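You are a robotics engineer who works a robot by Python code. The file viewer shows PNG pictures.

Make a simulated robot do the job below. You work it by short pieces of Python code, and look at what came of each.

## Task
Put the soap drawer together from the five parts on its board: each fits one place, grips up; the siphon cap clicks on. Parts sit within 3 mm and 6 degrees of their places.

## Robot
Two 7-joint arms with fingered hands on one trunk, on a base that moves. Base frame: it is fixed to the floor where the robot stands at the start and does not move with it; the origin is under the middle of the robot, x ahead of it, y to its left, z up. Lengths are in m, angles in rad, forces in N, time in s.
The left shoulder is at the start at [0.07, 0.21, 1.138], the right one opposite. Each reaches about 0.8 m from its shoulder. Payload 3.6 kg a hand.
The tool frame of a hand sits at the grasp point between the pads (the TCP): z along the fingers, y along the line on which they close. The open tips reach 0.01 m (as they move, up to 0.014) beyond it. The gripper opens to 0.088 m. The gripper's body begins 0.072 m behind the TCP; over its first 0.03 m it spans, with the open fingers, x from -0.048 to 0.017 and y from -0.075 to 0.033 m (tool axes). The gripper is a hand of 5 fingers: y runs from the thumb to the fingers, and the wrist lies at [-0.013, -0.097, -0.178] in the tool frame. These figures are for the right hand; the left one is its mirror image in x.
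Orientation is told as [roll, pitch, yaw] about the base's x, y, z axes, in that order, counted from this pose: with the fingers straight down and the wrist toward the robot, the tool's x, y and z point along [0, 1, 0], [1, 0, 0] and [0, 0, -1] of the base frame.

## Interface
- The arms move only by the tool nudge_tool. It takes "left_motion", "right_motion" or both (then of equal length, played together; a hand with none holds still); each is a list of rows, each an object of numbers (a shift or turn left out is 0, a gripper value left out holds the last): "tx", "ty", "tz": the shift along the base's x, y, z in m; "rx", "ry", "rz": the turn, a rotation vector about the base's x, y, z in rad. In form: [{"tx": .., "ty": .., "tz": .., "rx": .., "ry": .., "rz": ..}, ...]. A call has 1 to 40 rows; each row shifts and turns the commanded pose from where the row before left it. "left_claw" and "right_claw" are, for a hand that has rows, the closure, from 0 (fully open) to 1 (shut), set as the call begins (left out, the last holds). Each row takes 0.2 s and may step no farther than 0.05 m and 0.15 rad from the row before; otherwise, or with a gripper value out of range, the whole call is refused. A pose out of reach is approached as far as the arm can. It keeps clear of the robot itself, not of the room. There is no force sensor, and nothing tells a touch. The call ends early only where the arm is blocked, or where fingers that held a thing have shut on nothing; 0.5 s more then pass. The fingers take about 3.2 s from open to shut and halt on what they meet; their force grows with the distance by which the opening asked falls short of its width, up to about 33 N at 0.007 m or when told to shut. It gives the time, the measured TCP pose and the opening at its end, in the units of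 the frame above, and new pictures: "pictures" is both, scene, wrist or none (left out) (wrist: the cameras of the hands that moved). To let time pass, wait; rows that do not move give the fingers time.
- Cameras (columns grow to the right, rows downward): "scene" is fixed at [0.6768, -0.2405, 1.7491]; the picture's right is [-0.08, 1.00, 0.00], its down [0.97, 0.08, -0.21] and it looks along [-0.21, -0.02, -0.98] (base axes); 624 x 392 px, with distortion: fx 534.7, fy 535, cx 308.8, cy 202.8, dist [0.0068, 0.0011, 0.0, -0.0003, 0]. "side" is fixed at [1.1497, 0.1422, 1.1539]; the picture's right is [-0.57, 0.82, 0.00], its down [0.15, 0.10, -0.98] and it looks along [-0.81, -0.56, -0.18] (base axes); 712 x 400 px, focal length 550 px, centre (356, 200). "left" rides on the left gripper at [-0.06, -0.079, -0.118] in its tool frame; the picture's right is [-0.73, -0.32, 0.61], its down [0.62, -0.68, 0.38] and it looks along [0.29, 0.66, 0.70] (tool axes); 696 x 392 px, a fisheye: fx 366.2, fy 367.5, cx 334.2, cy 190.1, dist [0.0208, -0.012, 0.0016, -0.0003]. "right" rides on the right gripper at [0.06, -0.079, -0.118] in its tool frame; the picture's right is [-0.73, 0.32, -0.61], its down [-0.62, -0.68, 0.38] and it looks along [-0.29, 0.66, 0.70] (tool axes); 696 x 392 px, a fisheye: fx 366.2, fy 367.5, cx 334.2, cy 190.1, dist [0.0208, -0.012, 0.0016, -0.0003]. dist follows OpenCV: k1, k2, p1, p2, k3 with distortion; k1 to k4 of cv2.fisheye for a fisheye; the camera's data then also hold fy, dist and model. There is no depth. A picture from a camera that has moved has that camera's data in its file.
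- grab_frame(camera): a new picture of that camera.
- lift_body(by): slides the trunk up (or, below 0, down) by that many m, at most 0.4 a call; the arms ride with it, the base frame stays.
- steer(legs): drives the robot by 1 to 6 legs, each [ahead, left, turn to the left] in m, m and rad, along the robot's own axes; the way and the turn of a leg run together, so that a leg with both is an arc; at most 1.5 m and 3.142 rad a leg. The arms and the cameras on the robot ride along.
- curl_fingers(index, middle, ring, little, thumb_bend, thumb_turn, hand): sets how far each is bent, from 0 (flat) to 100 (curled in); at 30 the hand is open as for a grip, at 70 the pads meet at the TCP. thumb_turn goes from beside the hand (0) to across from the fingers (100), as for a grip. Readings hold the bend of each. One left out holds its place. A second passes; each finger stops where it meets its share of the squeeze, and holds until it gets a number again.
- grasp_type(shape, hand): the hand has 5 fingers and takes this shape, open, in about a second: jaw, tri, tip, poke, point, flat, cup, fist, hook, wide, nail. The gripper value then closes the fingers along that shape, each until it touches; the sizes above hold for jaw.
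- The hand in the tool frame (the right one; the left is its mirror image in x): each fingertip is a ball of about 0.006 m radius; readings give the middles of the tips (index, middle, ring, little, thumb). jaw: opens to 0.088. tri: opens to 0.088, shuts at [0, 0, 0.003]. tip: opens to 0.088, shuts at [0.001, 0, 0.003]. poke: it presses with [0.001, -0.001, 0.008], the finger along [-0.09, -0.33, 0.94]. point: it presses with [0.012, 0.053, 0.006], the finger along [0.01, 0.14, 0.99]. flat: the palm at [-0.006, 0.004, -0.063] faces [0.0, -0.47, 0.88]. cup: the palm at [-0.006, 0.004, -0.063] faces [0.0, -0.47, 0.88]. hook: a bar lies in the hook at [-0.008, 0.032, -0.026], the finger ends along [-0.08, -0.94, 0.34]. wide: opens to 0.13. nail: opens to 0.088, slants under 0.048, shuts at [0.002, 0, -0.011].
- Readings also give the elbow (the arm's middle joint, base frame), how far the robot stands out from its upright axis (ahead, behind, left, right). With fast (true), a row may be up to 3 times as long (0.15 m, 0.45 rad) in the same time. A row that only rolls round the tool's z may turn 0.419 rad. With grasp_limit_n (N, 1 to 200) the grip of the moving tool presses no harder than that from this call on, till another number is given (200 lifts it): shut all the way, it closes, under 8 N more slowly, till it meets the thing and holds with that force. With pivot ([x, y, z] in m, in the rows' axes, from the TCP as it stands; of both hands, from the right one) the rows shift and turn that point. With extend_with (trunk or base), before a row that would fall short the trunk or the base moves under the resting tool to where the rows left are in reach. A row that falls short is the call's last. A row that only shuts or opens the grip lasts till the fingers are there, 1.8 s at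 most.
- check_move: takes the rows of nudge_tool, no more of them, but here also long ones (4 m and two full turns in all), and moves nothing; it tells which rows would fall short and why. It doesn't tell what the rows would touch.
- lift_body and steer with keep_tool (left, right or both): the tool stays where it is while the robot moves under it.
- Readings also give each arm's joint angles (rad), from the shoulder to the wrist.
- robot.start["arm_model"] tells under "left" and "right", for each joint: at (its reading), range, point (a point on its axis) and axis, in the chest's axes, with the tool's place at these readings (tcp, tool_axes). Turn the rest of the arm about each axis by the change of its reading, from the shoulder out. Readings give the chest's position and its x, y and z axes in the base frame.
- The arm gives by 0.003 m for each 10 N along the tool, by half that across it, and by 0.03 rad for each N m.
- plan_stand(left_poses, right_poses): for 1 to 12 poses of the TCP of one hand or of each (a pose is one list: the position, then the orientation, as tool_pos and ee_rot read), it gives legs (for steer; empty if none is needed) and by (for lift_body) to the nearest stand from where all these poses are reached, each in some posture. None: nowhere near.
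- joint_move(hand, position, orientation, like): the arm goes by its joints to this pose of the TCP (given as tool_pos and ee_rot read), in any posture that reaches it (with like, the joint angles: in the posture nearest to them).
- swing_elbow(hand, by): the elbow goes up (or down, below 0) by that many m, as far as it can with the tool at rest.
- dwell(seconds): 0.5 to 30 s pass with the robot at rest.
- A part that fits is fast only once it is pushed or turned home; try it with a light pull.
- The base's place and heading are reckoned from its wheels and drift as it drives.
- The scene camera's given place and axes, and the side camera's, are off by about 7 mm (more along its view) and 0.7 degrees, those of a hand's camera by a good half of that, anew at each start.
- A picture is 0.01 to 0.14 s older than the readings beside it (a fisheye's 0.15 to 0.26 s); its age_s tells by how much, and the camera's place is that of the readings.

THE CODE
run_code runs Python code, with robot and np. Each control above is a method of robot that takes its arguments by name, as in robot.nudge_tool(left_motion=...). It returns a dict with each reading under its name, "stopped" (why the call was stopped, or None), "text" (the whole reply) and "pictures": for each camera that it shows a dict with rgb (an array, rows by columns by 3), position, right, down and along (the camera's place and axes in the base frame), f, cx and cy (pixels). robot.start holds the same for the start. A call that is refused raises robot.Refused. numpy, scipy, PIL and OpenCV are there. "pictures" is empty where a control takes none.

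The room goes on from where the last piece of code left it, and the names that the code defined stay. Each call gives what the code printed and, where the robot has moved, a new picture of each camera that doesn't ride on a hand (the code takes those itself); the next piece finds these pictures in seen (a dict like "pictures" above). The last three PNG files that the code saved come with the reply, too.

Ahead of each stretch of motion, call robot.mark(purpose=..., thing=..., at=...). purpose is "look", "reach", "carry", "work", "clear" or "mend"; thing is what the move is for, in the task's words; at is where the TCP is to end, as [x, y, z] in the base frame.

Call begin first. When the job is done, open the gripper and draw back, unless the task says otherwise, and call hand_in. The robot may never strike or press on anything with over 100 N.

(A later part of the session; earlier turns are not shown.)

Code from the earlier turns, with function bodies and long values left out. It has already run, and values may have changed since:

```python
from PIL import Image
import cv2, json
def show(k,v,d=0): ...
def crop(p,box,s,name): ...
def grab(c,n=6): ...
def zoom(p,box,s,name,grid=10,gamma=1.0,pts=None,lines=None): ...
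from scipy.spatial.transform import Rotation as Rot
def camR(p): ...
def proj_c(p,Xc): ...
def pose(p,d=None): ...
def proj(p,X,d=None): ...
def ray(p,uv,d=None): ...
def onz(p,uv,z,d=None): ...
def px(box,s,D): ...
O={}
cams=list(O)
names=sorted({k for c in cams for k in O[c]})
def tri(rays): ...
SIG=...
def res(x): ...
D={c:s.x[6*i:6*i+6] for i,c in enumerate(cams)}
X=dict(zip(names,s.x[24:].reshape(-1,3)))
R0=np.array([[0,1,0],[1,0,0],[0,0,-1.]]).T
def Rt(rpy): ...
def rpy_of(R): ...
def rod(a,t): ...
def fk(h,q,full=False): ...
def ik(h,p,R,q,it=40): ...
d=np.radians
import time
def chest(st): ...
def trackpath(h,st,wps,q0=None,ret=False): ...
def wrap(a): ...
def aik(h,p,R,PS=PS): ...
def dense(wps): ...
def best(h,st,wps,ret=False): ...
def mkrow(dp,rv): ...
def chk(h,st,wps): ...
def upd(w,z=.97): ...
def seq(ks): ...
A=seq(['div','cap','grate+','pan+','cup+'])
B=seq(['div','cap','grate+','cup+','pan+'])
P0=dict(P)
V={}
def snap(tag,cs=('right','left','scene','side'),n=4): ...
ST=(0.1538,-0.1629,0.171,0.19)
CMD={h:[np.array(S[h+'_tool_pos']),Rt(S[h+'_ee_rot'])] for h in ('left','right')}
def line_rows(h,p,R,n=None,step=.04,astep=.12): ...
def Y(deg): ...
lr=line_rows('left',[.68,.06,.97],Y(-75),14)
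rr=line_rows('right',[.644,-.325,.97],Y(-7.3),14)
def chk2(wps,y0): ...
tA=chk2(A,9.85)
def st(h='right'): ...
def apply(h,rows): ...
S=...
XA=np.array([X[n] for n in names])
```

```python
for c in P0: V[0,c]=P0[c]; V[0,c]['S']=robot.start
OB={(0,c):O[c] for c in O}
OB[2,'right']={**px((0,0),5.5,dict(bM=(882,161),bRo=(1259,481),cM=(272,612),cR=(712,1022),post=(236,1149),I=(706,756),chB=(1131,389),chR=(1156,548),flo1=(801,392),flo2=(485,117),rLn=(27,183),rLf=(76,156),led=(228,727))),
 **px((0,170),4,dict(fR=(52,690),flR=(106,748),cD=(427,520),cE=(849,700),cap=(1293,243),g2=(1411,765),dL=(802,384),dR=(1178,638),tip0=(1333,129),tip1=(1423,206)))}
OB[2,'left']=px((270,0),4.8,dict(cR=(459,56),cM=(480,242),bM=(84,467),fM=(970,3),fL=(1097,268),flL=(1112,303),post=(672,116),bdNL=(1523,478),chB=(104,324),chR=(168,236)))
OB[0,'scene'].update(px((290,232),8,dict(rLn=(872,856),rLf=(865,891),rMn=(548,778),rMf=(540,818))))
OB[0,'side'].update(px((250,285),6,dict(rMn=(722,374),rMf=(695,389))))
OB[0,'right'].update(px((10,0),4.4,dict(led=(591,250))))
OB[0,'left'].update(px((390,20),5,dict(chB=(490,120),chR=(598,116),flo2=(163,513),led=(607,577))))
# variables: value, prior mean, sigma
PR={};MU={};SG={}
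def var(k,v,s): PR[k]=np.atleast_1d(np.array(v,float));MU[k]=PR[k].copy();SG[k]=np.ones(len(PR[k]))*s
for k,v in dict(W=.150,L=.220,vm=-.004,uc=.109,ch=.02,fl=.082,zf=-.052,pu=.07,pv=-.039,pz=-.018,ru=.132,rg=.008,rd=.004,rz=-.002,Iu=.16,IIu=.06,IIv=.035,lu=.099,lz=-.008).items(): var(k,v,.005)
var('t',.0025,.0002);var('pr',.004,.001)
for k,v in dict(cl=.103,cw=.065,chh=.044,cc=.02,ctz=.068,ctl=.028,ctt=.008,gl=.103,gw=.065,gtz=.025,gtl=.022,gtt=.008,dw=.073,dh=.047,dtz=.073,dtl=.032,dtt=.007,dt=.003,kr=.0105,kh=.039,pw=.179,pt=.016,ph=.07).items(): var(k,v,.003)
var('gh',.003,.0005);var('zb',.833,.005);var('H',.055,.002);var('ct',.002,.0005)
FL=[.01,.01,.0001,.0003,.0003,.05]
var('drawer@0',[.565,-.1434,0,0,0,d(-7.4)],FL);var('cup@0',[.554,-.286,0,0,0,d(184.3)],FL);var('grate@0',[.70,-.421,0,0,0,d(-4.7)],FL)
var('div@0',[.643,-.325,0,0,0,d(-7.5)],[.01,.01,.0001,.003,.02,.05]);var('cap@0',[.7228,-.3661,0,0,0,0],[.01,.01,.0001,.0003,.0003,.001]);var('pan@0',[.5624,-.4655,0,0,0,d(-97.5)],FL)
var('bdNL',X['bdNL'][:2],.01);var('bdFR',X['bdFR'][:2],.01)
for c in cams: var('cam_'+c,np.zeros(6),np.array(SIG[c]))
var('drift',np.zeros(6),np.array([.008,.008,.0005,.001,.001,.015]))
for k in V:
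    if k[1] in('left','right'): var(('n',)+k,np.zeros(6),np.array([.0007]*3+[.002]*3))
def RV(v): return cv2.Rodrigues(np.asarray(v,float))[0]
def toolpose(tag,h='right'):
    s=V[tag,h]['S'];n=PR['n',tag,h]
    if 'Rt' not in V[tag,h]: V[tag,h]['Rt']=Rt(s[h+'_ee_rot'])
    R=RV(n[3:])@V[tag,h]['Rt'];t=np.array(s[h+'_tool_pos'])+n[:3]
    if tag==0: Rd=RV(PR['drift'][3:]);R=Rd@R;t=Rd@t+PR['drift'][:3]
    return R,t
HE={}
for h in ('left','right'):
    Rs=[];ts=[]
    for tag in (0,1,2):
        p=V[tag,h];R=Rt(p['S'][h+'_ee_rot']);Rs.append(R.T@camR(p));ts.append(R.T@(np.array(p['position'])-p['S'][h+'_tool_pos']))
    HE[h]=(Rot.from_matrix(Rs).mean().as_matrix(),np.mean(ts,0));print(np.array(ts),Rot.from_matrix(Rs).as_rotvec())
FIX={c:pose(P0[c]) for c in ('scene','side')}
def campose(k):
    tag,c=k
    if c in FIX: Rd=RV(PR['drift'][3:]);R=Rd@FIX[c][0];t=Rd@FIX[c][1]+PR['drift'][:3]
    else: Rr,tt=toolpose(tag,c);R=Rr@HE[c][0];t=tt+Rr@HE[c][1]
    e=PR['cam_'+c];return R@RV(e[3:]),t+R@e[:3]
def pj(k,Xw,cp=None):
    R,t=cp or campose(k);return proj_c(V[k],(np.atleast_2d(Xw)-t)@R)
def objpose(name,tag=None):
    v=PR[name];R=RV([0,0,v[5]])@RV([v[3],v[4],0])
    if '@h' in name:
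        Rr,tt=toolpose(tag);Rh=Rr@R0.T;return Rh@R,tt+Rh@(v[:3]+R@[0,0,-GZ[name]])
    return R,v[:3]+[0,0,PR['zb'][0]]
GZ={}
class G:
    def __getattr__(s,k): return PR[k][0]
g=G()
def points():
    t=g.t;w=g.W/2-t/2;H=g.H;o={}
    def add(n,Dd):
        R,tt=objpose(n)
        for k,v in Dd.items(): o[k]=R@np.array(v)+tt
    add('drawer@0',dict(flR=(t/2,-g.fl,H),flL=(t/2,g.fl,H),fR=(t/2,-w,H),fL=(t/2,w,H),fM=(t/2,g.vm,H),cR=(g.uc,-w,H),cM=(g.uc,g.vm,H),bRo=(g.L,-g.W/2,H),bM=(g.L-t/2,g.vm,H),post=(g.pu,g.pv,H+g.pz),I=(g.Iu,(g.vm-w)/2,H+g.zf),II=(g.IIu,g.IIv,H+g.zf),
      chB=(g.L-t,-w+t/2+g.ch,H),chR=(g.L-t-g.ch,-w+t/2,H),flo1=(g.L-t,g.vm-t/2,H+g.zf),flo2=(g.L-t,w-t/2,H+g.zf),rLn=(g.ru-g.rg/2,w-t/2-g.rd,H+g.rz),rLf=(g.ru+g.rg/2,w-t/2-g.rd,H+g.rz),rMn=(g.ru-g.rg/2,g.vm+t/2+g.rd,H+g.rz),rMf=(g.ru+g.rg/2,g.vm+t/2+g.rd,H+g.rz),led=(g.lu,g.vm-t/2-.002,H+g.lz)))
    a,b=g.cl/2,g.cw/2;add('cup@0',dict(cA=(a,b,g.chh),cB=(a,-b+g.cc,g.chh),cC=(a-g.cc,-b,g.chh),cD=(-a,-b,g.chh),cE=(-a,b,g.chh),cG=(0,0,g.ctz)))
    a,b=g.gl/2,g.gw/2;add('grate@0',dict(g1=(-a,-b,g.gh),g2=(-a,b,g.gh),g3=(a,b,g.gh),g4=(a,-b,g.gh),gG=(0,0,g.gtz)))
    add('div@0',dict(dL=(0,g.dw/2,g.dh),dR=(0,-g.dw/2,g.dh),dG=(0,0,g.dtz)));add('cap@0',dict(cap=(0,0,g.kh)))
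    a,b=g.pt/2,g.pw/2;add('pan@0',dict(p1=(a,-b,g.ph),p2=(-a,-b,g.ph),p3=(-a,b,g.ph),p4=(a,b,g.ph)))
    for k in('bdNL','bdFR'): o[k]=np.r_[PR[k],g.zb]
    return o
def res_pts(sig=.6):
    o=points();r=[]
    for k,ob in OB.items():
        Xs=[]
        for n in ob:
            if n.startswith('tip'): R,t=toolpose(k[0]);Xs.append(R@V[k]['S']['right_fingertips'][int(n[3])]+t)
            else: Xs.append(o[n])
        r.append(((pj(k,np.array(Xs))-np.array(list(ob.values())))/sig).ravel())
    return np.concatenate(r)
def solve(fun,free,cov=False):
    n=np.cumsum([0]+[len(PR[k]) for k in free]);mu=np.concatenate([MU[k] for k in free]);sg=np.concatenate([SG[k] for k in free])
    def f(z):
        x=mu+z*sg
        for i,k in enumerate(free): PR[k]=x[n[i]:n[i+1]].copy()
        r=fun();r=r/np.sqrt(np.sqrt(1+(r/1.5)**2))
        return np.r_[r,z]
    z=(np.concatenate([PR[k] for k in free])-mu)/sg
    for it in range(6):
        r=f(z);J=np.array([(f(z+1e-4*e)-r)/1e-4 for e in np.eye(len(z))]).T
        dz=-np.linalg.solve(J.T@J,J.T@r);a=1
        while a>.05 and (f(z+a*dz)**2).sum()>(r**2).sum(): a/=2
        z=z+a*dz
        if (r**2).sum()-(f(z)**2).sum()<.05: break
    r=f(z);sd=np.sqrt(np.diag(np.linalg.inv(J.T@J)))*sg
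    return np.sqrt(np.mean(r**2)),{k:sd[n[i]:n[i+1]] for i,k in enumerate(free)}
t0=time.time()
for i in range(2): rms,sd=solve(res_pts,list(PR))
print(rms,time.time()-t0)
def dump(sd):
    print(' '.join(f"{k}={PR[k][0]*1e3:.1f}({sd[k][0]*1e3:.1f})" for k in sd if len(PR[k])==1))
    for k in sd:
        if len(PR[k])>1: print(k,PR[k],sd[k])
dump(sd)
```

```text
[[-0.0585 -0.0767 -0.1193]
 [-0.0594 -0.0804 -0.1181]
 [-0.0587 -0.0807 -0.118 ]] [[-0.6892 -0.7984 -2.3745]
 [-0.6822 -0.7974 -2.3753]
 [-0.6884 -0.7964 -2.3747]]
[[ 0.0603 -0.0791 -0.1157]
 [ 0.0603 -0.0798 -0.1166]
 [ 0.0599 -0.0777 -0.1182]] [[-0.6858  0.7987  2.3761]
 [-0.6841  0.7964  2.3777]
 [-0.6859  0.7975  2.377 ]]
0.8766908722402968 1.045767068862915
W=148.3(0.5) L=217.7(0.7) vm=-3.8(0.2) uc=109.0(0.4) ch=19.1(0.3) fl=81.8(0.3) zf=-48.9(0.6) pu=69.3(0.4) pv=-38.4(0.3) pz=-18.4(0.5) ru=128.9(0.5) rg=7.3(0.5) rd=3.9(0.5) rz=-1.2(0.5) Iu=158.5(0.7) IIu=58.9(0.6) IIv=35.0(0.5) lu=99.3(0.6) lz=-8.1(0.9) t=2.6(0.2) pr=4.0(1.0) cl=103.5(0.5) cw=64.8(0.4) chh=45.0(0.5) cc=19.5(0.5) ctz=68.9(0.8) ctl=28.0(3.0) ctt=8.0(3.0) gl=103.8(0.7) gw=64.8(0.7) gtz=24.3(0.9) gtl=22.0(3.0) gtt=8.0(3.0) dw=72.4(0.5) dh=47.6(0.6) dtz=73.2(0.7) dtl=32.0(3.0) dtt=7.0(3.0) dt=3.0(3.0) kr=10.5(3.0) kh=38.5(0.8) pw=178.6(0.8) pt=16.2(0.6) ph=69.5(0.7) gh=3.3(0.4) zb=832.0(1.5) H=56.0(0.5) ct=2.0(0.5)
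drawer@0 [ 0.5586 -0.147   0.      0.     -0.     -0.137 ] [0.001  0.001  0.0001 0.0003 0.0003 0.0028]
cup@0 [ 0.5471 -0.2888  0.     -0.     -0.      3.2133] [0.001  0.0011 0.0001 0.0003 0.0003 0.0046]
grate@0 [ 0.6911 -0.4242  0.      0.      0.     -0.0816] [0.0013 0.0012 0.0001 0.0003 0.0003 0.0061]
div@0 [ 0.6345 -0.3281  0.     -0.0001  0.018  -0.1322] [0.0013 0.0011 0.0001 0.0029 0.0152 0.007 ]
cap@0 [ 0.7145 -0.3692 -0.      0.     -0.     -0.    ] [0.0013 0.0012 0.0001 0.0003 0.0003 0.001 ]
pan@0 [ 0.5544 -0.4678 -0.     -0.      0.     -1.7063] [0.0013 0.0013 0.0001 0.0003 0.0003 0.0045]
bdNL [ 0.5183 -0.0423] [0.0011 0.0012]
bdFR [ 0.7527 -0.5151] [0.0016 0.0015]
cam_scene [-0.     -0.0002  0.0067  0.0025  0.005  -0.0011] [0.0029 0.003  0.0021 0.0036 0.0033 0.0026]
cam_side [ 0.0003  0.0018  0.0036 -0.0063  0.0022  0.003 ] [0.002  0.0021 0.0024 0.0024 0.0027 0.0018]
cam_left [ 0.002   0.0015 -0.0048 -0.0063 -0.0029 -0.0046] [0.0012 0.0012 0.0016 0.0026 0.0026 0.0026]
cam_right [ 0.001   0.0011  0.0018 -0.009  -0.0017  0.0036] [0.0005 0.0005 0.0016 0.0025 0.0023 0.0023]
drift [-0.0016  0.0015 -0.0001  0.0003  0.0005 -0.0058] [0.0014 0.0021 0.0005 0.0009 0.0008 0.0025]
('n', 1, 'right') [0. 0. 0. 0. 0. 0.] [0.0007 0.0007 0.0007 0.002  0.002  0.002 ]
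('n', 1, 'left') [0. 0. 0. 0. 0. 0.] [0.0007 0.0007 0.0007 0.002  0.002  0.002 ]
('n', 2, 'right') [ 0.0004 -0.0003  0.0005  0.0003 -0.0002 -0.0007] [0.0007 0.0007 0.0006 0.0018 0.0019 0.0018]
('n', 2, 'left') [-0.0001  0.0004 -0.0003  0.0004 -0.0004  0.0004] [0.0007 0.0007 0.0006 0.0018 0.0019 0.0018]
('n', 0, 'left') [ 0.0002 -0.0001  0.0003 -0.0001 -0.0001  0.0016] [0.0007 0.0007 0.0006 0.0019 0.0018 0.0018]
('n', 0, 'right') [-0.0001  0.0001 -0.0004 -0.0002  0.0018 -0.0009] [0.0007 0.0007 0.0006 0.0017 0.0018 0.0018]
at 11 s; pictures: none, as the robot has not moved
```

```python
HE['left']=(HE['left'][0],np.array([-.06,-.079,-.118]));HE['right']=(HE['right'][0],np.array([.06,-.079,-.118]))
for k in V:
    if k[1] in HE:
        p=V[k];s=p['S'];h=k[1];Rc=camR(p)@HE[h][0].T;tc=np.array(p['position'])-Rc@HE[h][1]
        pf,Rf=fk(h,s[h+'_joint angles']);C=np.array(s['chest axes']).T
        print(k,(tc-s[h+'_tool_pos'])*1e3,(C@pf+s['chest position']-s[h+'_tool_pos'])*1e3,(rpy_of(Rc)-s[h+'_ee_rot'])*1e3)
        SG[('n',)+k][:3]=.001
def rect(u0,u1,v0,v1): return [(u0,v0),(u1,v0),(u1,v1),(u0,v1)]
def pedges(poly,z0,z1,top=True,bot=True,vert=True):
    E=[];n=len(poly)
    for i in range(n):
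        a,b=poly[i],poly[(i+1)%n]
        if top:E.append((*a,z1,*b,z1,0))
        if bot:E.append((*a,z0,*b,z0,0))
        if vert:E.append((*a,z0,*a,z1,0))
    return E
def circ(u,v,r,n=16): return [(u+r*np.cos(a),v+r*np.sin(a)) for a in np.arange(n)*2*np.pi/n]
def cyl(u,v,r,z0,z1,c,bot=True):
    E=pedges(circ(u,v,r*1.013),z0,z1,True,bot,False);a=np.arctan2(c[1]-v,c[0]-u);b=np.arccos(min(r/np.hypot(c[1]-v,c[0]-u),1))
    for x in (a+b,a-b): q=(u+r*np.cos(x),v+r*np.sin(x));E.append((*q,z0,*q,z1,0))
    return E
def model(o,c):
    if o=='drawer':
        t=g.t;W=g.W/2;w=W-t/2;H=g.H;L=g.L;zf=H+g.zf;vm=g.vm;uc=g.uc
        B=[(rect(0,t,-W,W),0,H),(rect(0,t,-g.fl,g.fl),.01,H),(rect(L-t,L,-W,W),0,H),(rect(0,L,-W,-W+t),0,H),(rect(0,L,W-t,W),0,H),(rect(0,L,vm-t/2,vm+t/2),0,H),(rect(uc-t/2,uc+t/2,-W,vm),0,H),([(L-t,-W+t),(L-t,-W+t+g.ch),(L-t-g.ch,-W+t)],0,H),(circ(g.pu,g.pv,g.pr),0,H+g.pz),(rect(.05,.19,W,W+.013),0,.022),(rect(.05,.19,-W-.013,-W),0,.022)]
        m=.004
        E=[(t/2,-w+m,H,t/2,vm-m,H,t),(t/2,vm+m,H,t/2,w-m,H,t),(m,-w,H,uc-m,-w,H,t),(uc+m,-w,H,L-.026,-w,H,t),(m,w,H,L-m,w,H,t),(m,vm,H,uc-m,vm,H,t),(uc+m,vm,H,L-m,vm,H,t),(uc,-w+m,H,uc,vm-m,H,t),(L-t/2,-w+.026,H,L-t/2,vm-m,H,t),(L-t/2,vm+m,H,L-t/2,w-m,H,t),
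           (L-t,-W+t+g.ch,H,L-t-g.ch,-W+t,H,0),(L,-W,0,L,-W,H,0),(L,W,0,L,W,H,0)]
        E+=pedges(circ(g.pu,g.pv,g.pr*1.04,8),0,H+g.pz,True,False,False)
        for s in (-1,1):
            uu=0 if (c[0]>0)==(s*c[1]>g.fl) else t
            E.append((uu,s*g.fl,.012,uu,s*g.fl,H,0))
    elif o=='cup':
        def pl(e): a,b=g.cl/2-e,g.cw/2-e;cc=g.cc-e*.586;return [(a,b),(-a,b),(-a,-b),(a-cc,-b),(a,-b+cc)]
        po,pi_,pm=pl(0),pl(g.ct),pl(g.ct/2);tab=rect(-g.ctt/2,g.ctt/2,-g.ctl/2,g.ctl/2)
        B=[([po[i],po[(i+1)%5],pi_[(i+1)%5],pi_[i]],0,g.chh) for i in range(5)]+[(po,0,.002),(tab,g.chh-.004,g.ctz)]
        E=pedges(po,0,g.chh,False)+[e[:6]+(g.ct,) for e in pedges(pm,0,g.chh,True,False,False)]+pedges(tab,g.chh+.002,g.ctz,True,False)
    elif o=='grate':
        po=rect(-g.gl/2,g.gl/2,-g.gw/2,g.gw/2);tab=rect(-g.gtl/2,g.gtl/2,-g.gtt/2,g.gtt/2)
        B=[(po,0,g.gh),(tab,0,g.gtz)];E=sil(po,0,g.gh,c)+pedges(tab,g.gh,g.gtz)
    elif o=='div':
        po=rect(-g.dt/2,g.dt/2,-g.dw/2,g.dw/2);tab=rect(-g.dtt/2,g.dtt/2,-g.dtl/2,g.dtl/2)
        B=[(po,0,g.dh),(tab,g.dh-.001,g.dtz)];E=sil(po,0,g.dh,c)+sil(tab,g.dh+.003,g.dtz,c,False)
    elif o=='cap':
        B=[(circ(0,0,g.kr),0,g.kh)];E=cyl(0,0,g.kr,0,g.kh,c)
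    elif o=='pan':
        po=rect(-g.pt/2,g.pt/2,-g.pw/2,g.pw/2);B=[(po,0,g.ph)];E=pedges(po,0,g.ph)
    elif o=='stand':
        B=[(rect(-.013,-.002,-.021,.021),0,.013),(rect(.002,.013,-.021,.021),0,.013)];E=[]
    return B,np.array(E).reshape(-1,7)
def sil(po,z0,z1,c,bot=True):
    n=len(po);f=[(po[(i+1)%n][1]-po[i][1])*(c[0]-po[i][0])-(po[(i+1)%n][0]-po[i][0])*(c[1]-po[i][1])>0 for i in range(n)];E=[]
    for i in range(n):
        a,b=po[i],po[(i+1)%n]
        if f[i] and bot:E.append((*a,z0,*b,z0,0))
        if not f[i]:E.append((*a,z1,*b,z1,0))
        if f[i]!=f[i-1]:E.append((*a,z0,*a,z1,0))
    return E
def hidden(B,c,Xo,eps=.0003):
    hid=np.zeros(len(Xo),bool);Dv=c-Xo
    for poly,z0,z1 in B:
        p=np.array(poly);e=np.roll(p,-1,0)-p;nn=np.c_[e[:,1],-e[:,0]];nn/=np.linalg.norm(nn,axis=1)[:,None]
        if (nn[0]@(p.mean(0)-p[0]))>0: nn=-nn
        N=np.vstack([np.c_[nn,np.zeros(len(p))],[0,0,1],[0,0,-1]]);o=np.r_[(nn*p).sum(1),z1,-z0]-eps
        a=Xo@N.T-o;b=Dv@N.T+1e-15;tt=-a/b
        hid|=np.maximum(np.where(b<0,tt,-9).max(1),0)<np.minimum(np.where(b>0,tt,9).min(1),1)
    return hid
var('stand@0',PR['div@0']*[1,1,1,0,0,1],1e-6)
STATE=['drawer@0','cup@0','grate@0','div@0','cap@0','pan@0','stand@0']
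SC={0:list(STATE),1:list(STATE),2:list(STATE)}
def samples(k,objs=None,stepx=4):
    cp=campose(k);sc={};out={}
    for n in SC[k[0]]:
        R,t=objpose(n,k[0]);c=R.T@(cp[1]-t);sc[n]=(R,t,c)+model(n.split('@')[0],c)
    Hh,Ww=V[k]['rgb'].shape[:2]
    for n,(R,t,c,B,E) in sc.items():
        if len(E)==0 or (objs and n not in objs): continue
        ln=np.linalg.norm(pj(k,E[:,:3]@R.T+t,cp)-pj(k,E[:,3:6]@R.T+t,cp),axis=1);ns=np.clip((ln/stepx).astype(int),1,300)
        ei=np.repeat(np.arange(len(E)),ns);fr=np.concatenate([(np.arange(m)+.5)/m for m in ns])
        dv=E[ei,3:6]-E[ei,:3];Xw=(E[ei,:3]+dv*fr[:,None])@R.T+t;dv=dv/np.linalg.norm(dv,axis=1)[:,None]@R.T
        uv=pj(k,Xw,cp);tg=pj(k,Xw+dv*1e-4,cp)-uv;tg/=np.linalg.norm(tg,axis=1)[:,None];nr=np.c_[-tg[:,1],tg[:,0]]
        wd=np.abs(((pj(k,Xw+np.cross(dv,R[:,2])*E[ei,6:7],cp)-uv)*nr).sum(1))
        ok=(uv[:,0]>5)&(uv[:,0]<Ww-6)&(uv[:,1]>5)&(uv[:,1]<Hh-6)&(((Xw-cp[1])@cp[0])[:,2]>0)
        for R2,t2,c2,B2,_ in sc.values(): ok&=~hidden(B2,c2,(Xw-t2)@R2)
        out[n]=dict(ei=ei[ok],fr=fr[ok],uv=uv[ok],nr=nr[ok],tg=tg[ok],wd=wd[ok],c=c)
    return out
from scipy.ndimage import map_coordinates,gaussian_filter1d
MASK={}
def handmask(k):
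    Hh,Ww=V[k]['rgb'].shape[:2];m=np.zeros((Hh,Ww),np.uint8);cp=campose(k)
    for h in('left','right'):
        R,t=toolpose(k[0],h);s=np.array([1 if h=='right' else -1,1,1]);T=np.array(V[k]['S'][h+'_fingertips'])*s
        caps=[((-.013,-.097,-.178),(-.013,-.04,-.10),.05),((-.013,-.03,-.095),(0.003,.015,-.065),.018),((-.03,-.03,-.095),(-.03,.015,-.065),.018),(T[4],(0,T[4][1]*.6-.02,-.025),.0075),((0,T[4][1]*.6-.02,-.025),(0,-.035,-.05),.009),((0,-.035,-.055),(0,-.03,-.09),.016)]
        for i in range(4):
            kn=(T[i][0],.024,-.06);mid=(T[i][0],max(T[i][1]*.45+.028,.03),-.025);caps+=[(T[i],mid,.007),(mid,kn,.008)]
        if h!=k[1]:
            caps+=[((.06,-.08,-.12),(.03,-.08,-.13),.025),((-.013,-.097,-.178),R.T@(np.array(V[k]['S'][h+'_elbow'])-t)*s,.06)]
        for a,b,r in caps:
            Xw=(np.linspace(a,b,14)*s)@R.T+t;Xc=(Xw-cp[1])@cp[0]
            for q,x in zip(pj(k,Xw,cp),Xc):
                dist=np.linalg.norm(x) if k[1] in HE else x[2]
                if x[2]>.01 and dist>r*1.3 and np.abs(q).max()<3000: cv2.circle(m,(int(q[0]),int(q[1])),int(V[k]['f']*r/dist+4),1,-1)
    for poly in MASK.get(k,[]): cv2.fillPoly(m,[np.array(poly,np.int32)],1)
    return m
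ME={}
def measure(k,rng=2.5,objs=None):
    im=np.sqrt(V[k]['rgb'].astype(float)*255)*.5+V[k]['rgb']*.5;hm=handmask(k);out={}
    ss=np.arange(-rng-5,rng+5.01,.2)
    for n,s in samples(k,objs).items():
        keep=[];tgt=[]
        for i in range(len(s['ei'])):
            uv,nr,tg,wd=s['uv'][i],s['nr'][i],s['tg'][i],s['wd'][i]
            if hm[int(uv[1]),int(uv[0])]: continue
            Q=uv+ss[:,None,None]*nr+np.array([-1.5,-.5,.5,1.5])[None,:,None]*tg
            pr=np.stack([map_coordinates(im[:,:,c],[Q[...,1],Q[...,0]],order=1,mode='nearest').mean(1) for c in range(3)],1)
            gr=gaussian_filter1d(pr,2.5,axis=0,order=1)/.2;gl=gr.mean(1)
            if wd>0:
                hw=max(wd/2,1.);a=np.interp(ss-hw,ss,gl);b=-np.interp(ss+hw,ss,gl);sc=np.sqrt(np.clip(a,0,None)*np.clip(b,0,None));thr=3
            else: sc=np.sqrt(gl**2+2*((gr-gl[:,None])**2).sum(1));thr=4
            pk=np.where((sc[1:-1]>sc[:-2])&(sc[1:-1]>=sc[2:])&(sc[1:-1]>thr)&(np.abs(ss[1:-1])<=rng))[0]+1
            if len(pk)==0: continue
            j=pk[np.argmax(sc[pk]*np.exp(-.5*(ss[pk]/rng)**2))];keep.append(i);tgt.append(uv+ss[j]*nr)
        if keep:
            ei=s['ei'][keep];cnt=np.bincount(ei)[ei]
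            out[n]=dict(ei=ei,fr=s['fr'][keep],nr=s['nr'][keep],uv=np.array(tgt),c=s['c'],sg=np.sqrt(.35**2+cnt*.15**2))
    ME[k]=out
def res_edges(ks):
    r=[]
    for k in ks:
        cp=campose(k)
        for n,m in ME[k].items():
            R,t=objpose(n,k[0]);E=model(n.split('@')[0],m['c'])[1][m['ei']]
            r.append(((pj(k,(E[:,:3]+(E[:,3:6]-E[:,:3])*m['fr'][:,None])@R.T+t,cp)-m['uv'])*m['nr']).sum(1)/m['sg'])
    return np.concatenate(r)
def over(k,box,s,name,gamma=.8,meas=True,extra=None):
    from PIL import ImageDraw
    zoom(V[k],box,s,name,20,gamma,pts=extra);im=Image.open(name);dr=ImageDraw.Draw(im)
    for n,m in samples(k,None,1.5).items():
        for q in (m['uv']-box[:2]+.5)*s: dr.rectangle([q[0]-.5,q[1]-.5,q[0]+.5,q[1]+.5],fill=(255,0,0))
    if meas:
        for n,m in ME.get(k,{}).items():
            for q in (m['uv']-box[:2]+.5)*s: dr.rectangle([q[0]-1,q[1]-1,q[0]+1,q[1]+1],fill=(0,255,255))
    im.save(name)
KS=[(0,c) for c in cams]+[(2,'left'),(2,'right')]
t0=time.time()
solve(res_pts,list(PR))
for rng in (2.5,1.5):
    for k in KS: measure(k,rng)
    rms,sd=solve(lambda:np.r_[res_pts(1.),res_edges(KS)],list(PR));print(rms,time.time()-t0)
dump(sd)
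over((2,'right'),(0,0,440,392),3.2,'a.png');over((0,'side'),(115,235,510,400),4,'b.png');over((0,'scene'),(135,170,435,392),5,'c.png')
```

```text
(1, 'right') [-1.0372  0.2324 -1.5239] [-3.5902  1.9332  2.02  ] [ 0.6925  1.1578 -0.1354]
(1, 'left') [-1.4595 -0.0787 -0.1928] [-1.7315 -0.6849  2.6154] [-2.8044  1.1699 -1.4168]
(2, 'right') [ 1.2253 -0.2885  0.2145] [-1.2419 -0.3122  4.2823] [-0.3549 -0.153  -0.2806]
(2, 'left') [0.9886 2.1072 0.0675] [-1.9108  0.3591  2.0357] [1.3869 0.22   0.5727]
(0, 'left') [2.4156 1.7475 1.4565] [-0.1536  1.7801  1.4175] [ 1.4102 -1.3815  0.8441]
(0, 'right') [ 0.0274  0.2693 -2.2183] [-2.3438  1.4073  1.5402] [-0.338  -1.0047  0.4216]
0.6288426716015489 3.1468043327331543
0.5589283291557124 5.370471954345703
W=149.0(0.4) L=219.1(0.6) vm=-3.4(0.1) uc=109.6(0.3) ch=20.7(0.3) fl=81.9(0.3) zf=-50.0(0.8) pu=69.5(0.2) pv=-38.3(0.1) pz=-18.6(0.2) ru=129.5(0.6) rg=7.4(0.8) rd=4.0(0.6) rz=-1.1(0.6) Iu=159.4(0.9) IIu=59.4(0.9) IIv=35.1(0.8) lu=100.0(0.8) lz=-8.6(1.2) t=2.3(0.1) pr=3.9(0.1) cl=103.2(0.4) cw=65.3(0.2) chh=43.7(0.3) cc=19.6(0.2) ctz=66.9(0.3) ctl=27.0(0.3) ctt=9.4(0.2) gl=103.4(0.4) gw=65.4(0.3) gtz=22.9(0.3) gtl=22.3(0.3) gtt=8.4(0.3) dw=71.6(0.3) dh=45.5(0.3) dtz=71.2(0.4) dtl=30.1(0.3) dtt=7.2(0.3) dt=3.2(0.2) kr=9.5(0.1) kh=37.1(0.2) pw=178.7(0.6) pt=17.1(0.2) ph=67.9(0.3) gh=2.8(0.2) zb=832.5(1.6) H=54.5(0.3) ct=2.4(0.2)
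drawer@0 [ 0.5583 -0.1462 -0.      0.     -0.0001 -0.1371] [0.0011 0.0012 0.0001 0.0003 0.0003 0.0025]
cup@0 [ 0.5471 -0.2886  0.     -0.      0.      3.2161] [0.0011 0.0012 0.0001 0.0003 0.0003 0.003 ]
grate@0 [ 0.6916 -0.4242 -0.0001 -0.     -0.     -0.0847] [0.0013 0.0013 0.0001 0.0003 0.0003 0.0037]
div@0 [ 0.6341 -0.3282  0.0001 -0.0043  0.0248 -0.1393] [0.0012 0.0012 0.0001 0.0022 0.003  0.0034]
cap@0 [ 0.7149 -0.3694 -0.      0.     -0.      0.    ] [0.0013 0.0012 0.0001 0.0003 0.0003 0.001 ]
pan@0 [ 0.5547 -0.4682  0.0001  0.     -0.0001 -1.711 ] [0.0013 0.0015 0.0001 0.0003 0.0003 0.0028]
bdNL [ 0.5183 -0.0408] [0.0013 0.0014]
bdFR [ 0.7531 -0.5149] [0.0018 0.0019]
cam_scene [-0.0033  0.002   0.0046  0.0062  0.0086 -0.0022] [0.0021 0.0023 0.0021 0.0025 0.0023 0.0022]
cam_side [-0.0002  0.0013  0.0008 -0.0069  0.004   0.0023] [0.0018 0.0017 0.0024 0.0012 0.0022 0.0012]
cam_left [ 0.0019  0.0018 -0.006  -0.0104 -0.0043 -0.0031] [0.0012 0.0011 0.0016 0.0019 0.0017 0.002 ]
cam_right [ 0.0002  0.0007  0.0017 -0.0124 -0.002   0.0015] [0.0004 0.0005 0.0017 0.002  0.0017 0.002 ]
drift [-0.0005  0.002  -0.0001 -0.      0.0004 -0.0061] [0.0015 0.0019 0.0005 0.0009 0.0008 0.002 ]
('n', 1, 'right') [0. 0. 0. 0. 0. 0.] [0.001 0.001 0.001 0.002 0.002 0.002]
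('n', 1, 'left') [0. 0. 0. 0. 0. 0.] [0.001 0.001 0.001 0.002 0.002 0.002]
('n', 2, 'right') [ 0.0009 -0.0002  0.0003  0.0011  0.0003 -0.001 ] [0.0009 0.0009 0.0008 0.0015 0.0016 0.0017]
('n', 2, 'left') [-0.0001  0.0006 -0.0001  0.0021 -0.0009  0.0009] [0.0009 0.0009 0.0008 0.0016 0.0016 0.0017]
('n', 0, 'left') [ 0.0001 -0.0002  0.     -0.0003 -0.0011  0.0015] [0.0009 0.0009 0.0008 0.0016 0.0016 0.0016]
('n', 0, 'right') [-0.0002  0.0004 -0.0001 -0.0015  0.002  -0.0008] [0.0009 0.0009 0.0008 0.0015 0.0016 0.0016]
stand@0 [ 0.6345 -0.3281  0.      0.      0.     -0.1322] [0. 0. 0. 0. 0. 0.]
at 11 s; pictures: a.png, b.png, c.png
```

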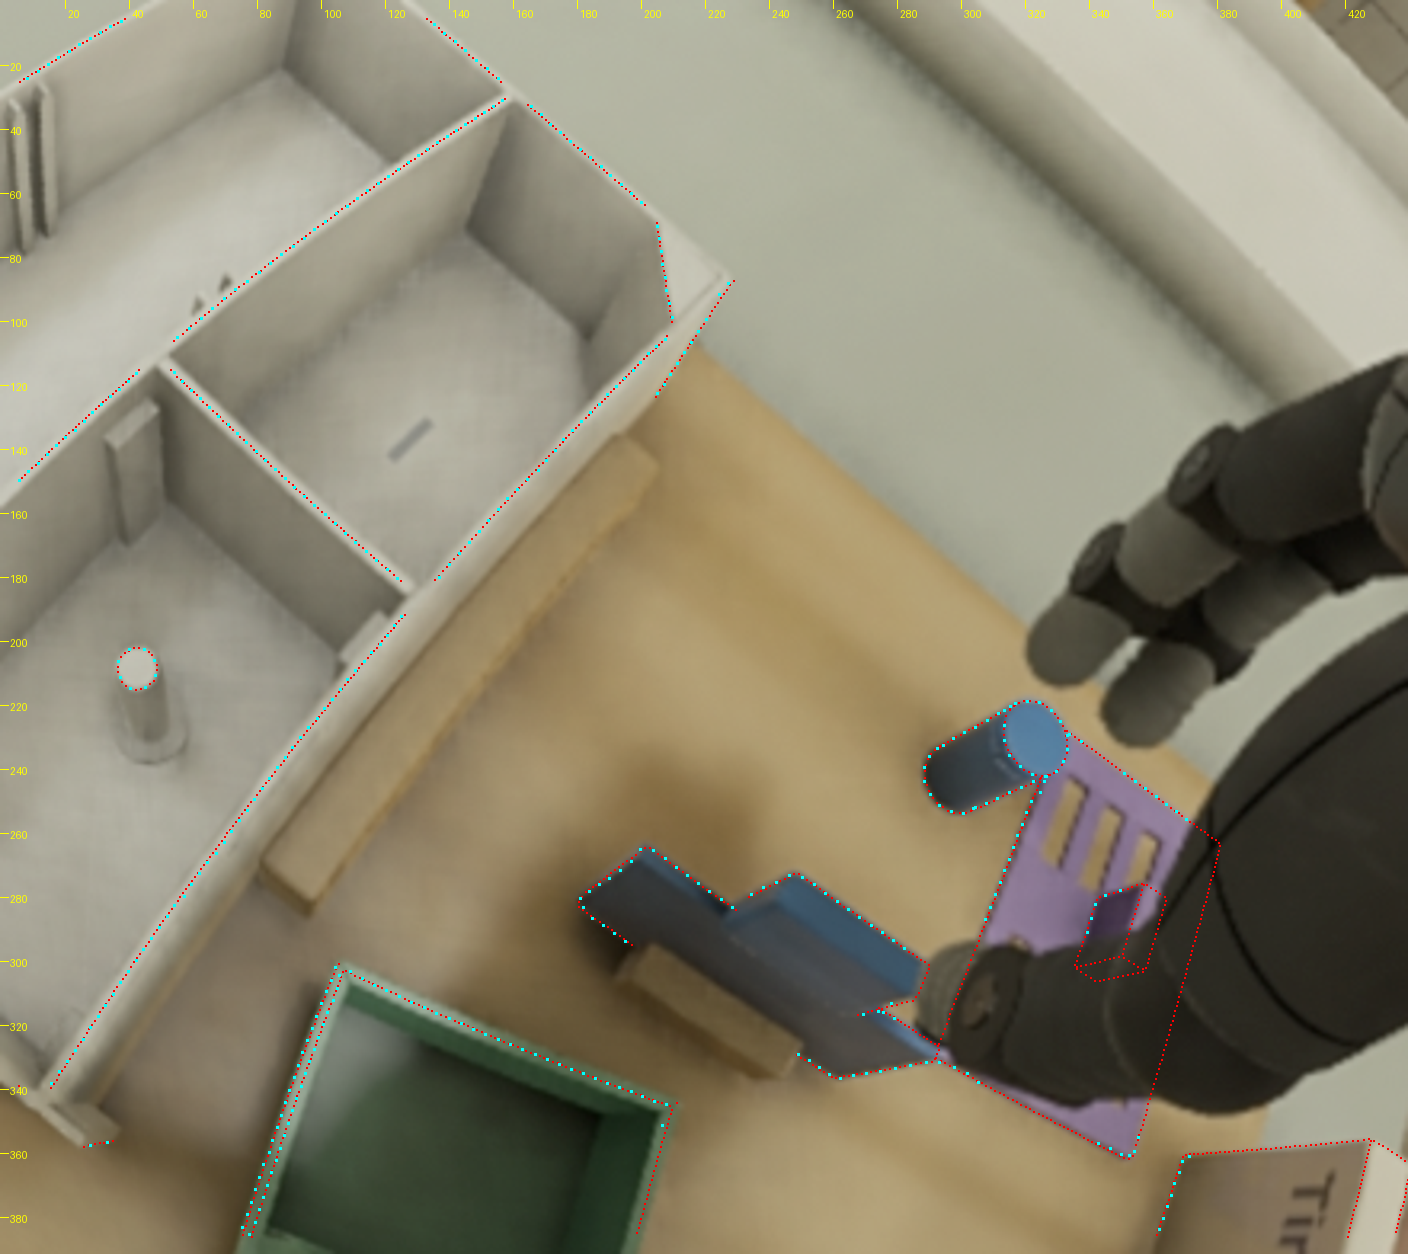

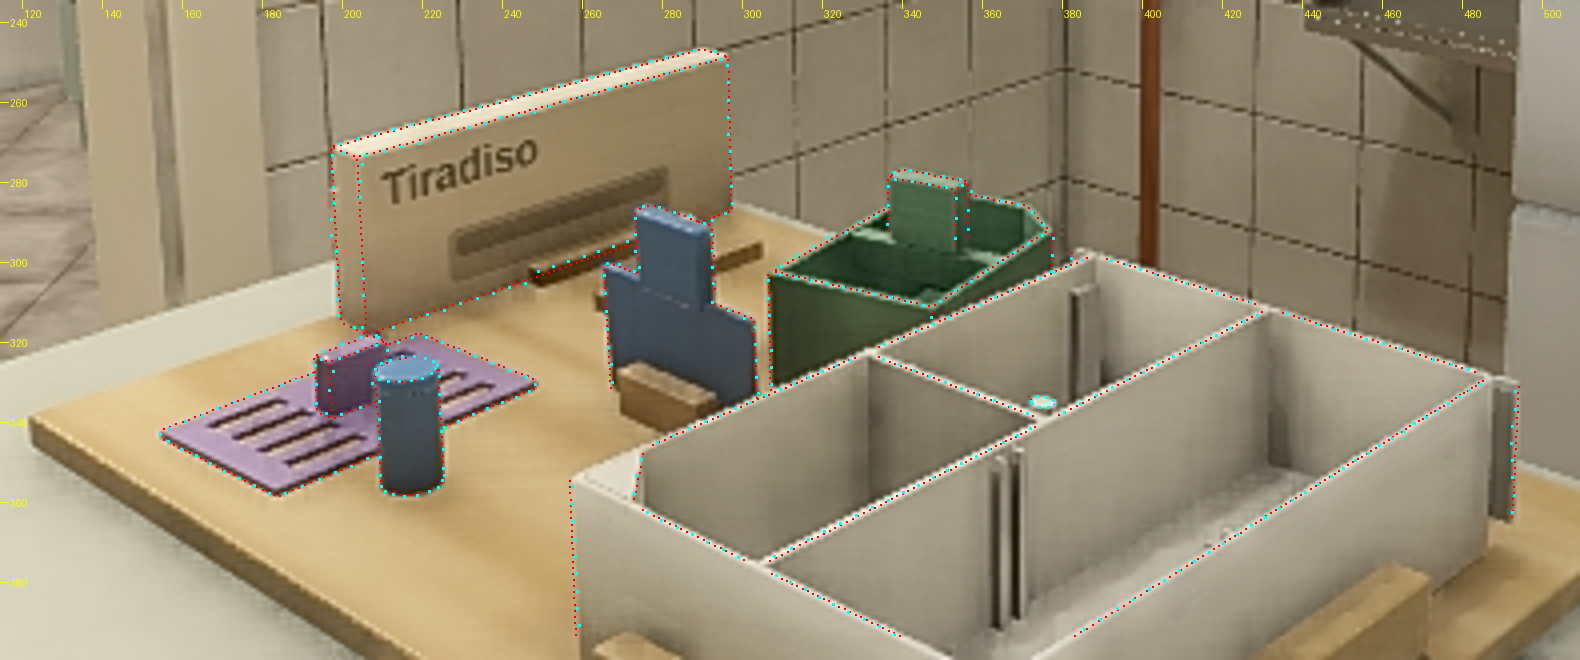

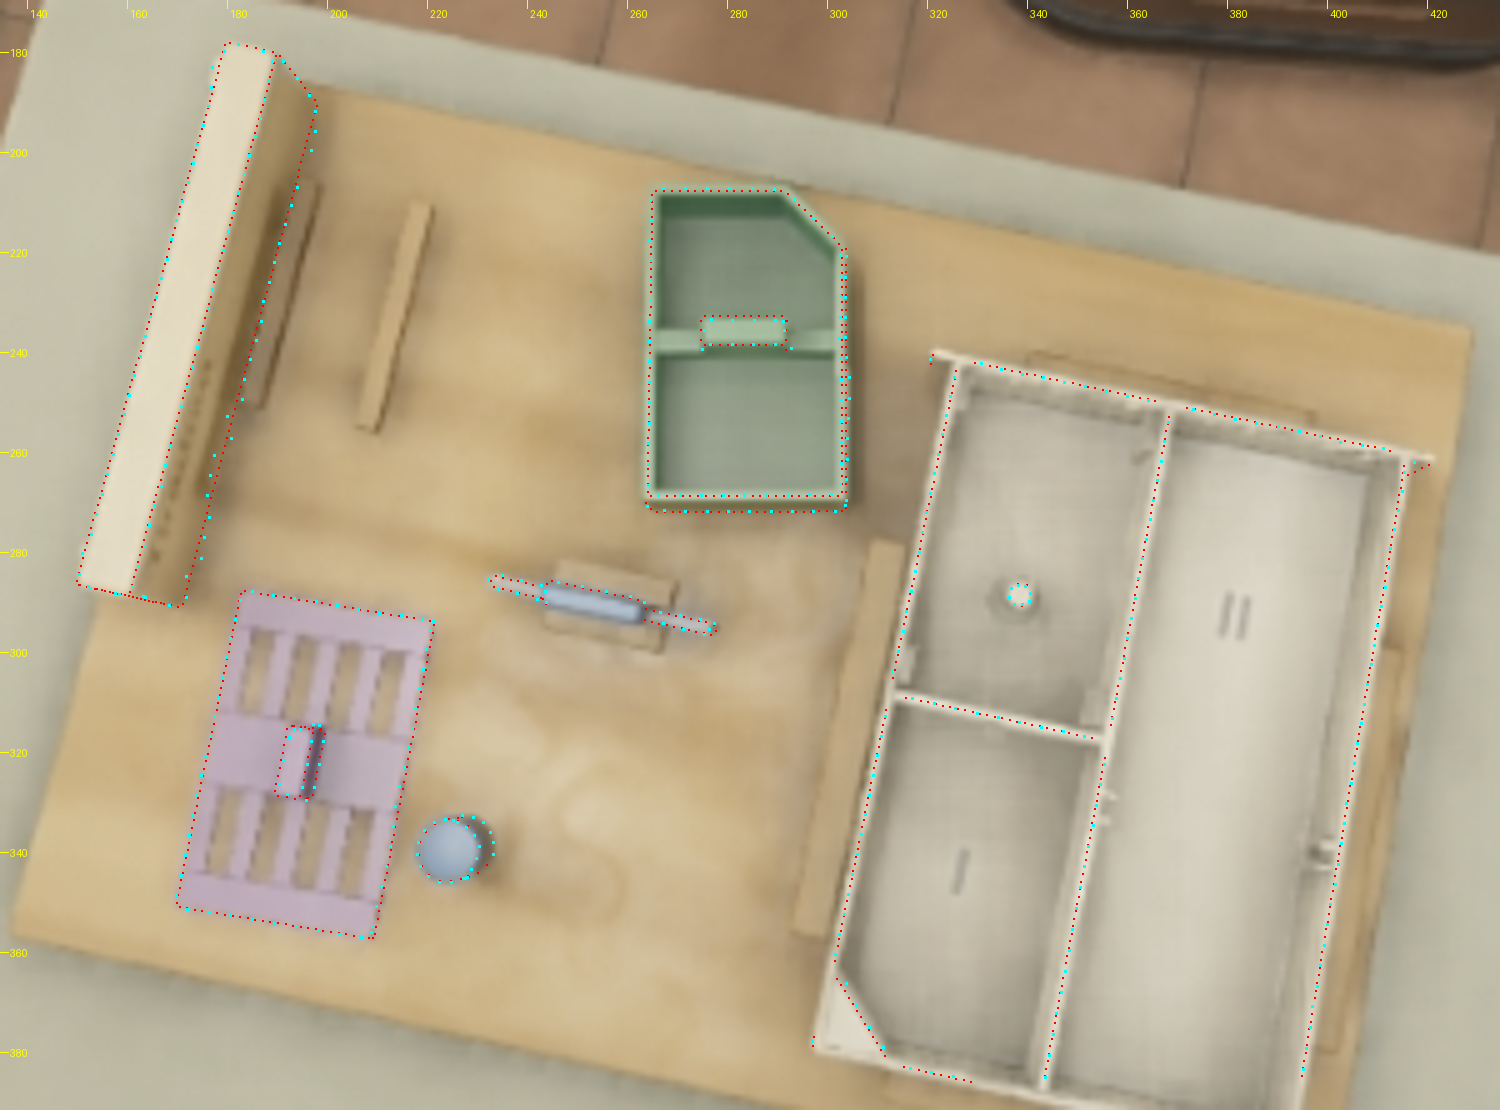

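```python
R_,t_=toolpose(2);CMD['right']=[t_.copy(),R_.copy()]
def run(rows,claw=None,**kw):
    global S
    if claw is not None: kw['right_claw']=claw
    S=robot.nudge_tool(right_motion=rows,**kw);apply('right',rows);st()
    print('   cmd',CMD['right'][0],np.degrees(rpy_of(CMD['right'][1])).round(2),'tips',[S['right_fingertips'][i] for i in (0,1,4)])
    if S['stopped'] or 'short' in S['text']: print(S['text']);raise RuntimeError('stopped')
def ease_rows(p,R,n):
    p0,Rr=CMD['right'];dp=np.array(p)-p0;rv=Rot.from_matrix(R@Rr.T).as_rotvec();w=np.sin(np.pi*(np.arange(n)+.5)/n);w/=w.sum()
    return [mkrow(dp*a,rv*a) for a in w]
TAG=[2]
def look(n=3):
    TAG[0]+=1;tag=TAG[0];snap(tag,n=n);SC[tag]=list(STATE)
    for h in('left','right'):
        p=V[tag,h];s=p['S'];Rc=camR(p)@HE[h][0].T;tc=np.array(p['position'])-Rc@HE[h][1];Rs=Rt(s[h+'_ee_rot']);ts=np.array(s[h+'_tool_pos'])
        var(('n',tag,h),np.r_[(tc-ts)/2,Rot.from_matrix(Rc@Rs.T).as_rotvec()/2],np.array([.001]*3+[.002]*3))
        if h=='left':
            Rl,tl=toolpose(2,'left');PR['n',tag,h]=np.r_[tl-ts,Rot.from_matrix(Rl@Rs.T).as_rotvec()]
    V[tag,'right']['cmd']=[x.copy() for x in CMD['right']]
    return tag
def fit(tag,free=(),cs=('right','left','side','scene'),rngs=(6,4,2.5,1.5),objs=None):
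    ks=[(tag,c) for c in cs];fr=[('n',)+k for k in ks if k[1] in HE]+list(free)
    for rng in rngs:
        for k in ks: measure(k,rng if k[1] in HE else max(rng/2.5,1.2),objs)
        rms,sd=solve(lambda:res_edges(ks),fr)
    R,t=toolpose(tag);c=V[tag,'right']['cmd']
    print('tag',tag,'rms %.2f'%rms,'tool',t,np.degrees(rpy_of(R)).round(2),'tool-cmd mm',((t-c[0])*1e3).round(1),np.degrees(Rot.from_matrix(R@c[1].T).as_rotvec()).round(2),'sd',(sd['n',tag,'right'][:3]*1e3).round(1))
    for k in free: print('  ',k,PR[k],'sd',sd[k])
robot.mark(purpose='reach',thing='blue divider',at=[.635,-.3283,.8955])
run(ease_rows([.635,-.3283,.8955],Y(-7.9),6),claw=.72)
tg=look();fit(tg,cs=('right',))
def tips(k):
    R,t=toolpose(k[0]);return pj(k,np.array(V[k]['S']['right_fingertips'])@R.T+t)
over((tg,'right'),(120,130,480,392),3.5,'a.png',.6,extra=tips((tg,'right')));over((tg,'side'),(230,240,350,350),8,'b.png',.6,extra=tips((tg,'side')))
```

```text
t 13.2 None pos [0.6365, -0.3293, 0.8978] rot [-0.29 -0.4  -7.79] open 0.024 q [0.351, 0.915, -0.951, 1.974, 0.155, -1.23, 1.36] chest [0.1513, -0.16, 1.3286]
   cmd [ 0.635  -0.3283  0.8955] [ 0.   0.  -7.9] tips [[0.0081, 0.0179, 0.0029], [-0.0072, 0.018, 0.0031], [-0.0007, -0.0187, 0.0032]]
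tag 3 rms 0.45 tool [ 0.637  -0.3282  0.8968] [-0.32 -0.28 -7.86] tool-cmd mm [2.  0.1 1.3] [-0.36 -0.24  0.04] sd [0.1 0.  0.1]
at 13 s; pictures: scene, side, a.png, b.png
```

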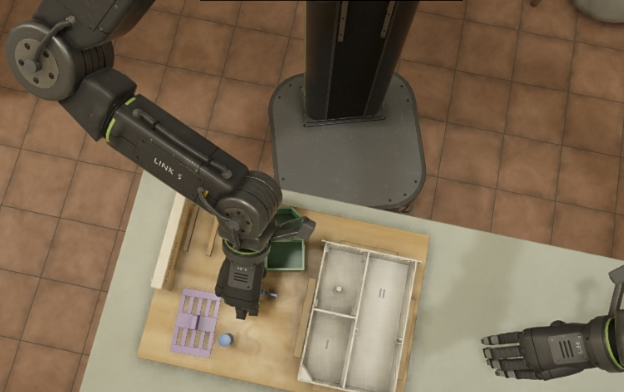

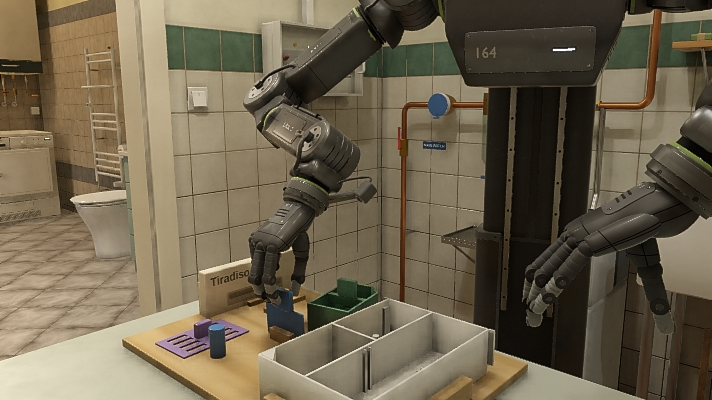

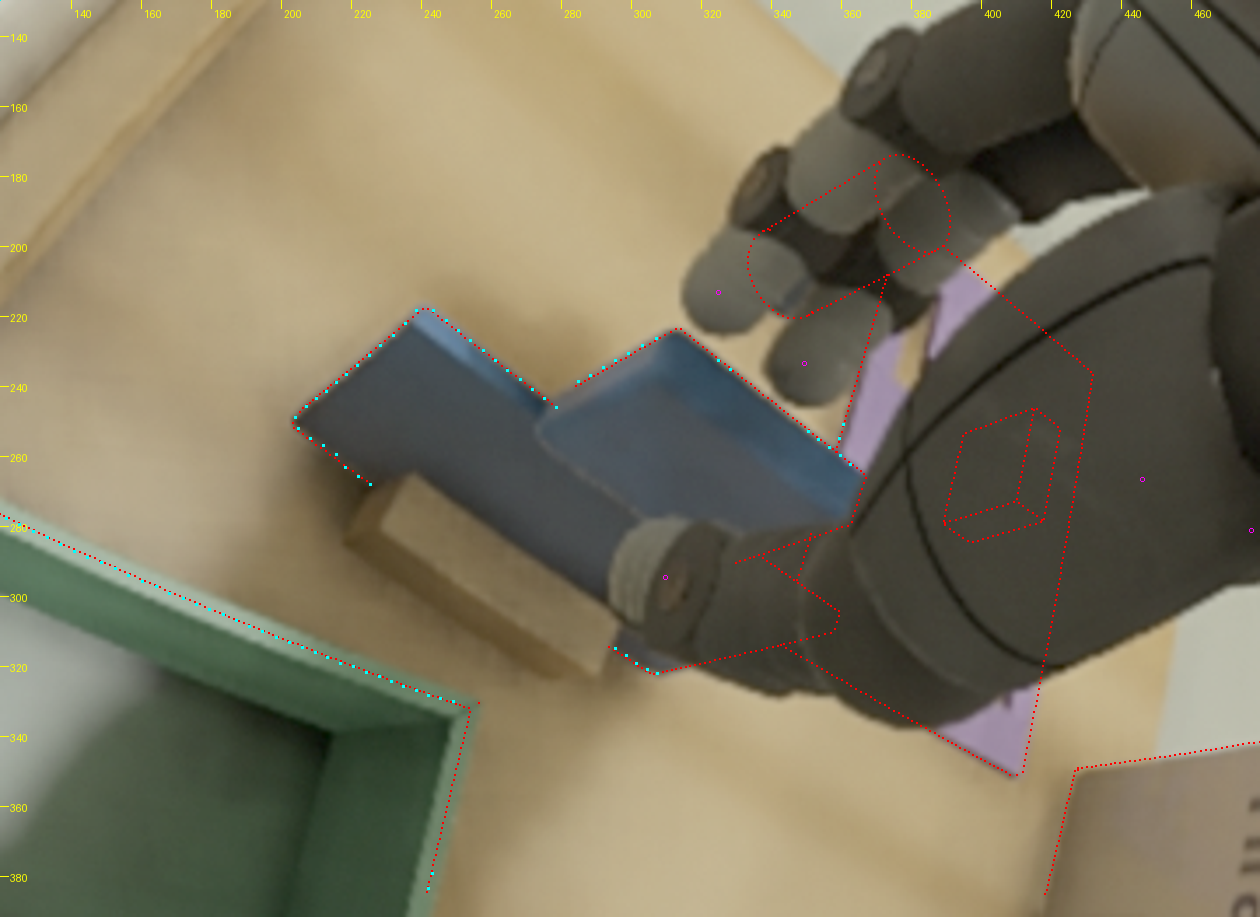

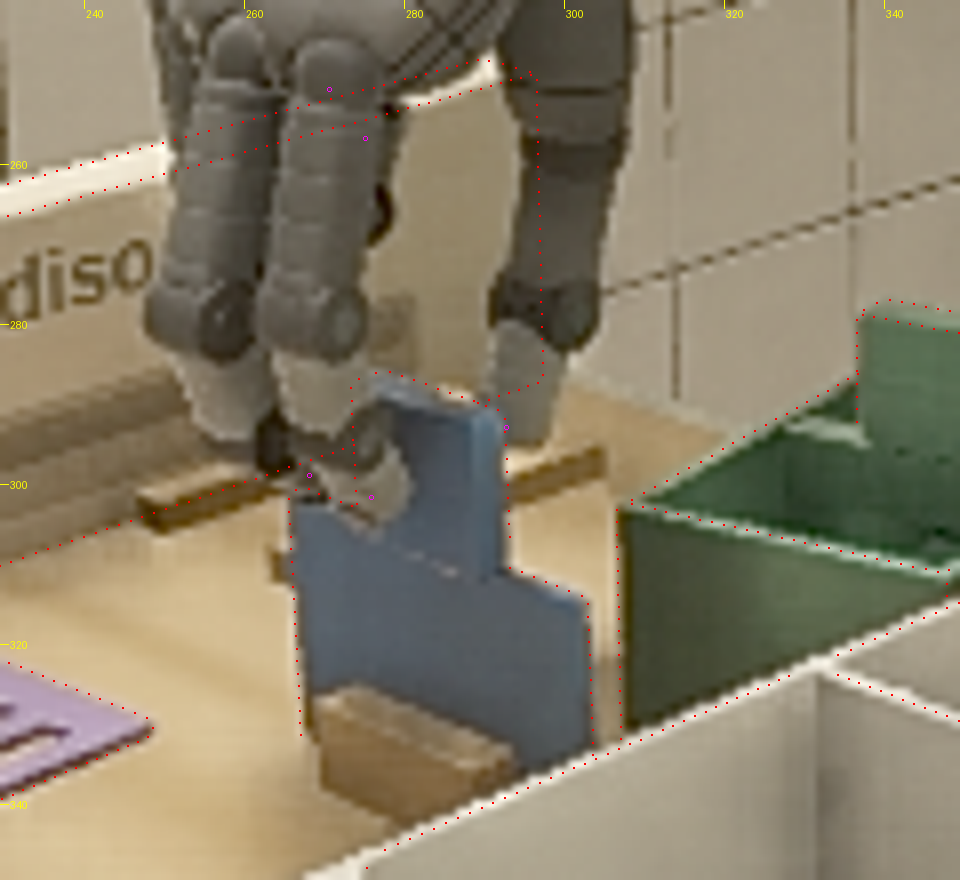

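```python
def sync(tag):
    R,t=toolpose(tag);CMD['right']=[t.copy(),R.copy()]
def attach(o,tag,gz,upright=True):
    R,t=objpose(o+'@0');Rr,tt=CMD['right'][1],CMD['right'][0];Rh=Rr@R0.T;n=o+'@h';GZ[n]=gz
    Rl=Rh.T@R;p=Rh.T@(t+R@[0,0,gz]-tt)
    var(n,np.r_[p,0,0,np.arctan2(Rl[1,0],Rl[0,0])],np.array([.0015,.0015,.001,.03,.03,.04]))
    STATE[STATE.index(o+'@0')]=n
sync(tg)
run(line_rows('right',[.6352,-.3283,.8955],Y(-7.9),1),claw=1.0,grasp_limit_n=15)
attach('div',tg,.06)
robot.mark(purpose='carry',thing='blue divider',at=[.6352,-.3283,.925])
run(ease_rows([.6352,-.3283,.925],Y(-7.9),4))
tg=look();fit(tg,['div@h'],cs=('right','side'))
over((tg,'right'),(120,130,480,392),3.5,'a.png',.6,extra=tips((tg,'right')));over((tg,'side'),(230,230,350,340),8,'b.png',.6,extra=tips((tg,'side')))
```

```text
t 14.0 None pos [0.634, -0.329, 0.8976] rot [ 0.11  0.29 -7.79] open 0.0074 q [0.347, 0.92, -0.948, 1.977, 0.169, -1.223, 1.36] chest [0.1513, -0.16, 1.3286]
   cmd [ 0.6352 -0.3283  0.8955] [ 0.   0.  -7.9] tips [[0.0083, 0.011, 0.0035], [-0.0064, 0.0087, 0.0024], [-0.0006, -0.0101, 0.0029]]
t 15.4 None pos [0.6322, -0.33, 0.9262] rot [ 0.11  0.17 -7.79] open 0.0036 q [0.367, 0.955, -0.918, 2.061, 0.222, -1.292, 1.342] chest [0.1514, -0.16, 1.3286]
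   cmd [ 0.6352 -0.3283  0.925 ] [ 0.   0.  -7.9] tips [[0.0067, 0.0079, 0.0031], [-0.0082, 0.0066, 0.0036], [-0.0001, -0.0068, 0.0018]]
tag 4 rms 0.50 tool [ 0.6328 -0.3286  0.9254] [ 0.06  0.32 -7.81] tool-cmd mm [-2.4 -0.3  0.4] [0.1  0.3  0.09] sd [0.1 0.1 0.1]
   div@h [-0.0012  0.0008 -0.0033  0.0093 -0.0169 -0.0751] sd [0.0002 0.0001 0.0002 0.003  0.0034 0.003 ]
at 15 s; pictures: scene, side, a.png, b.png
```

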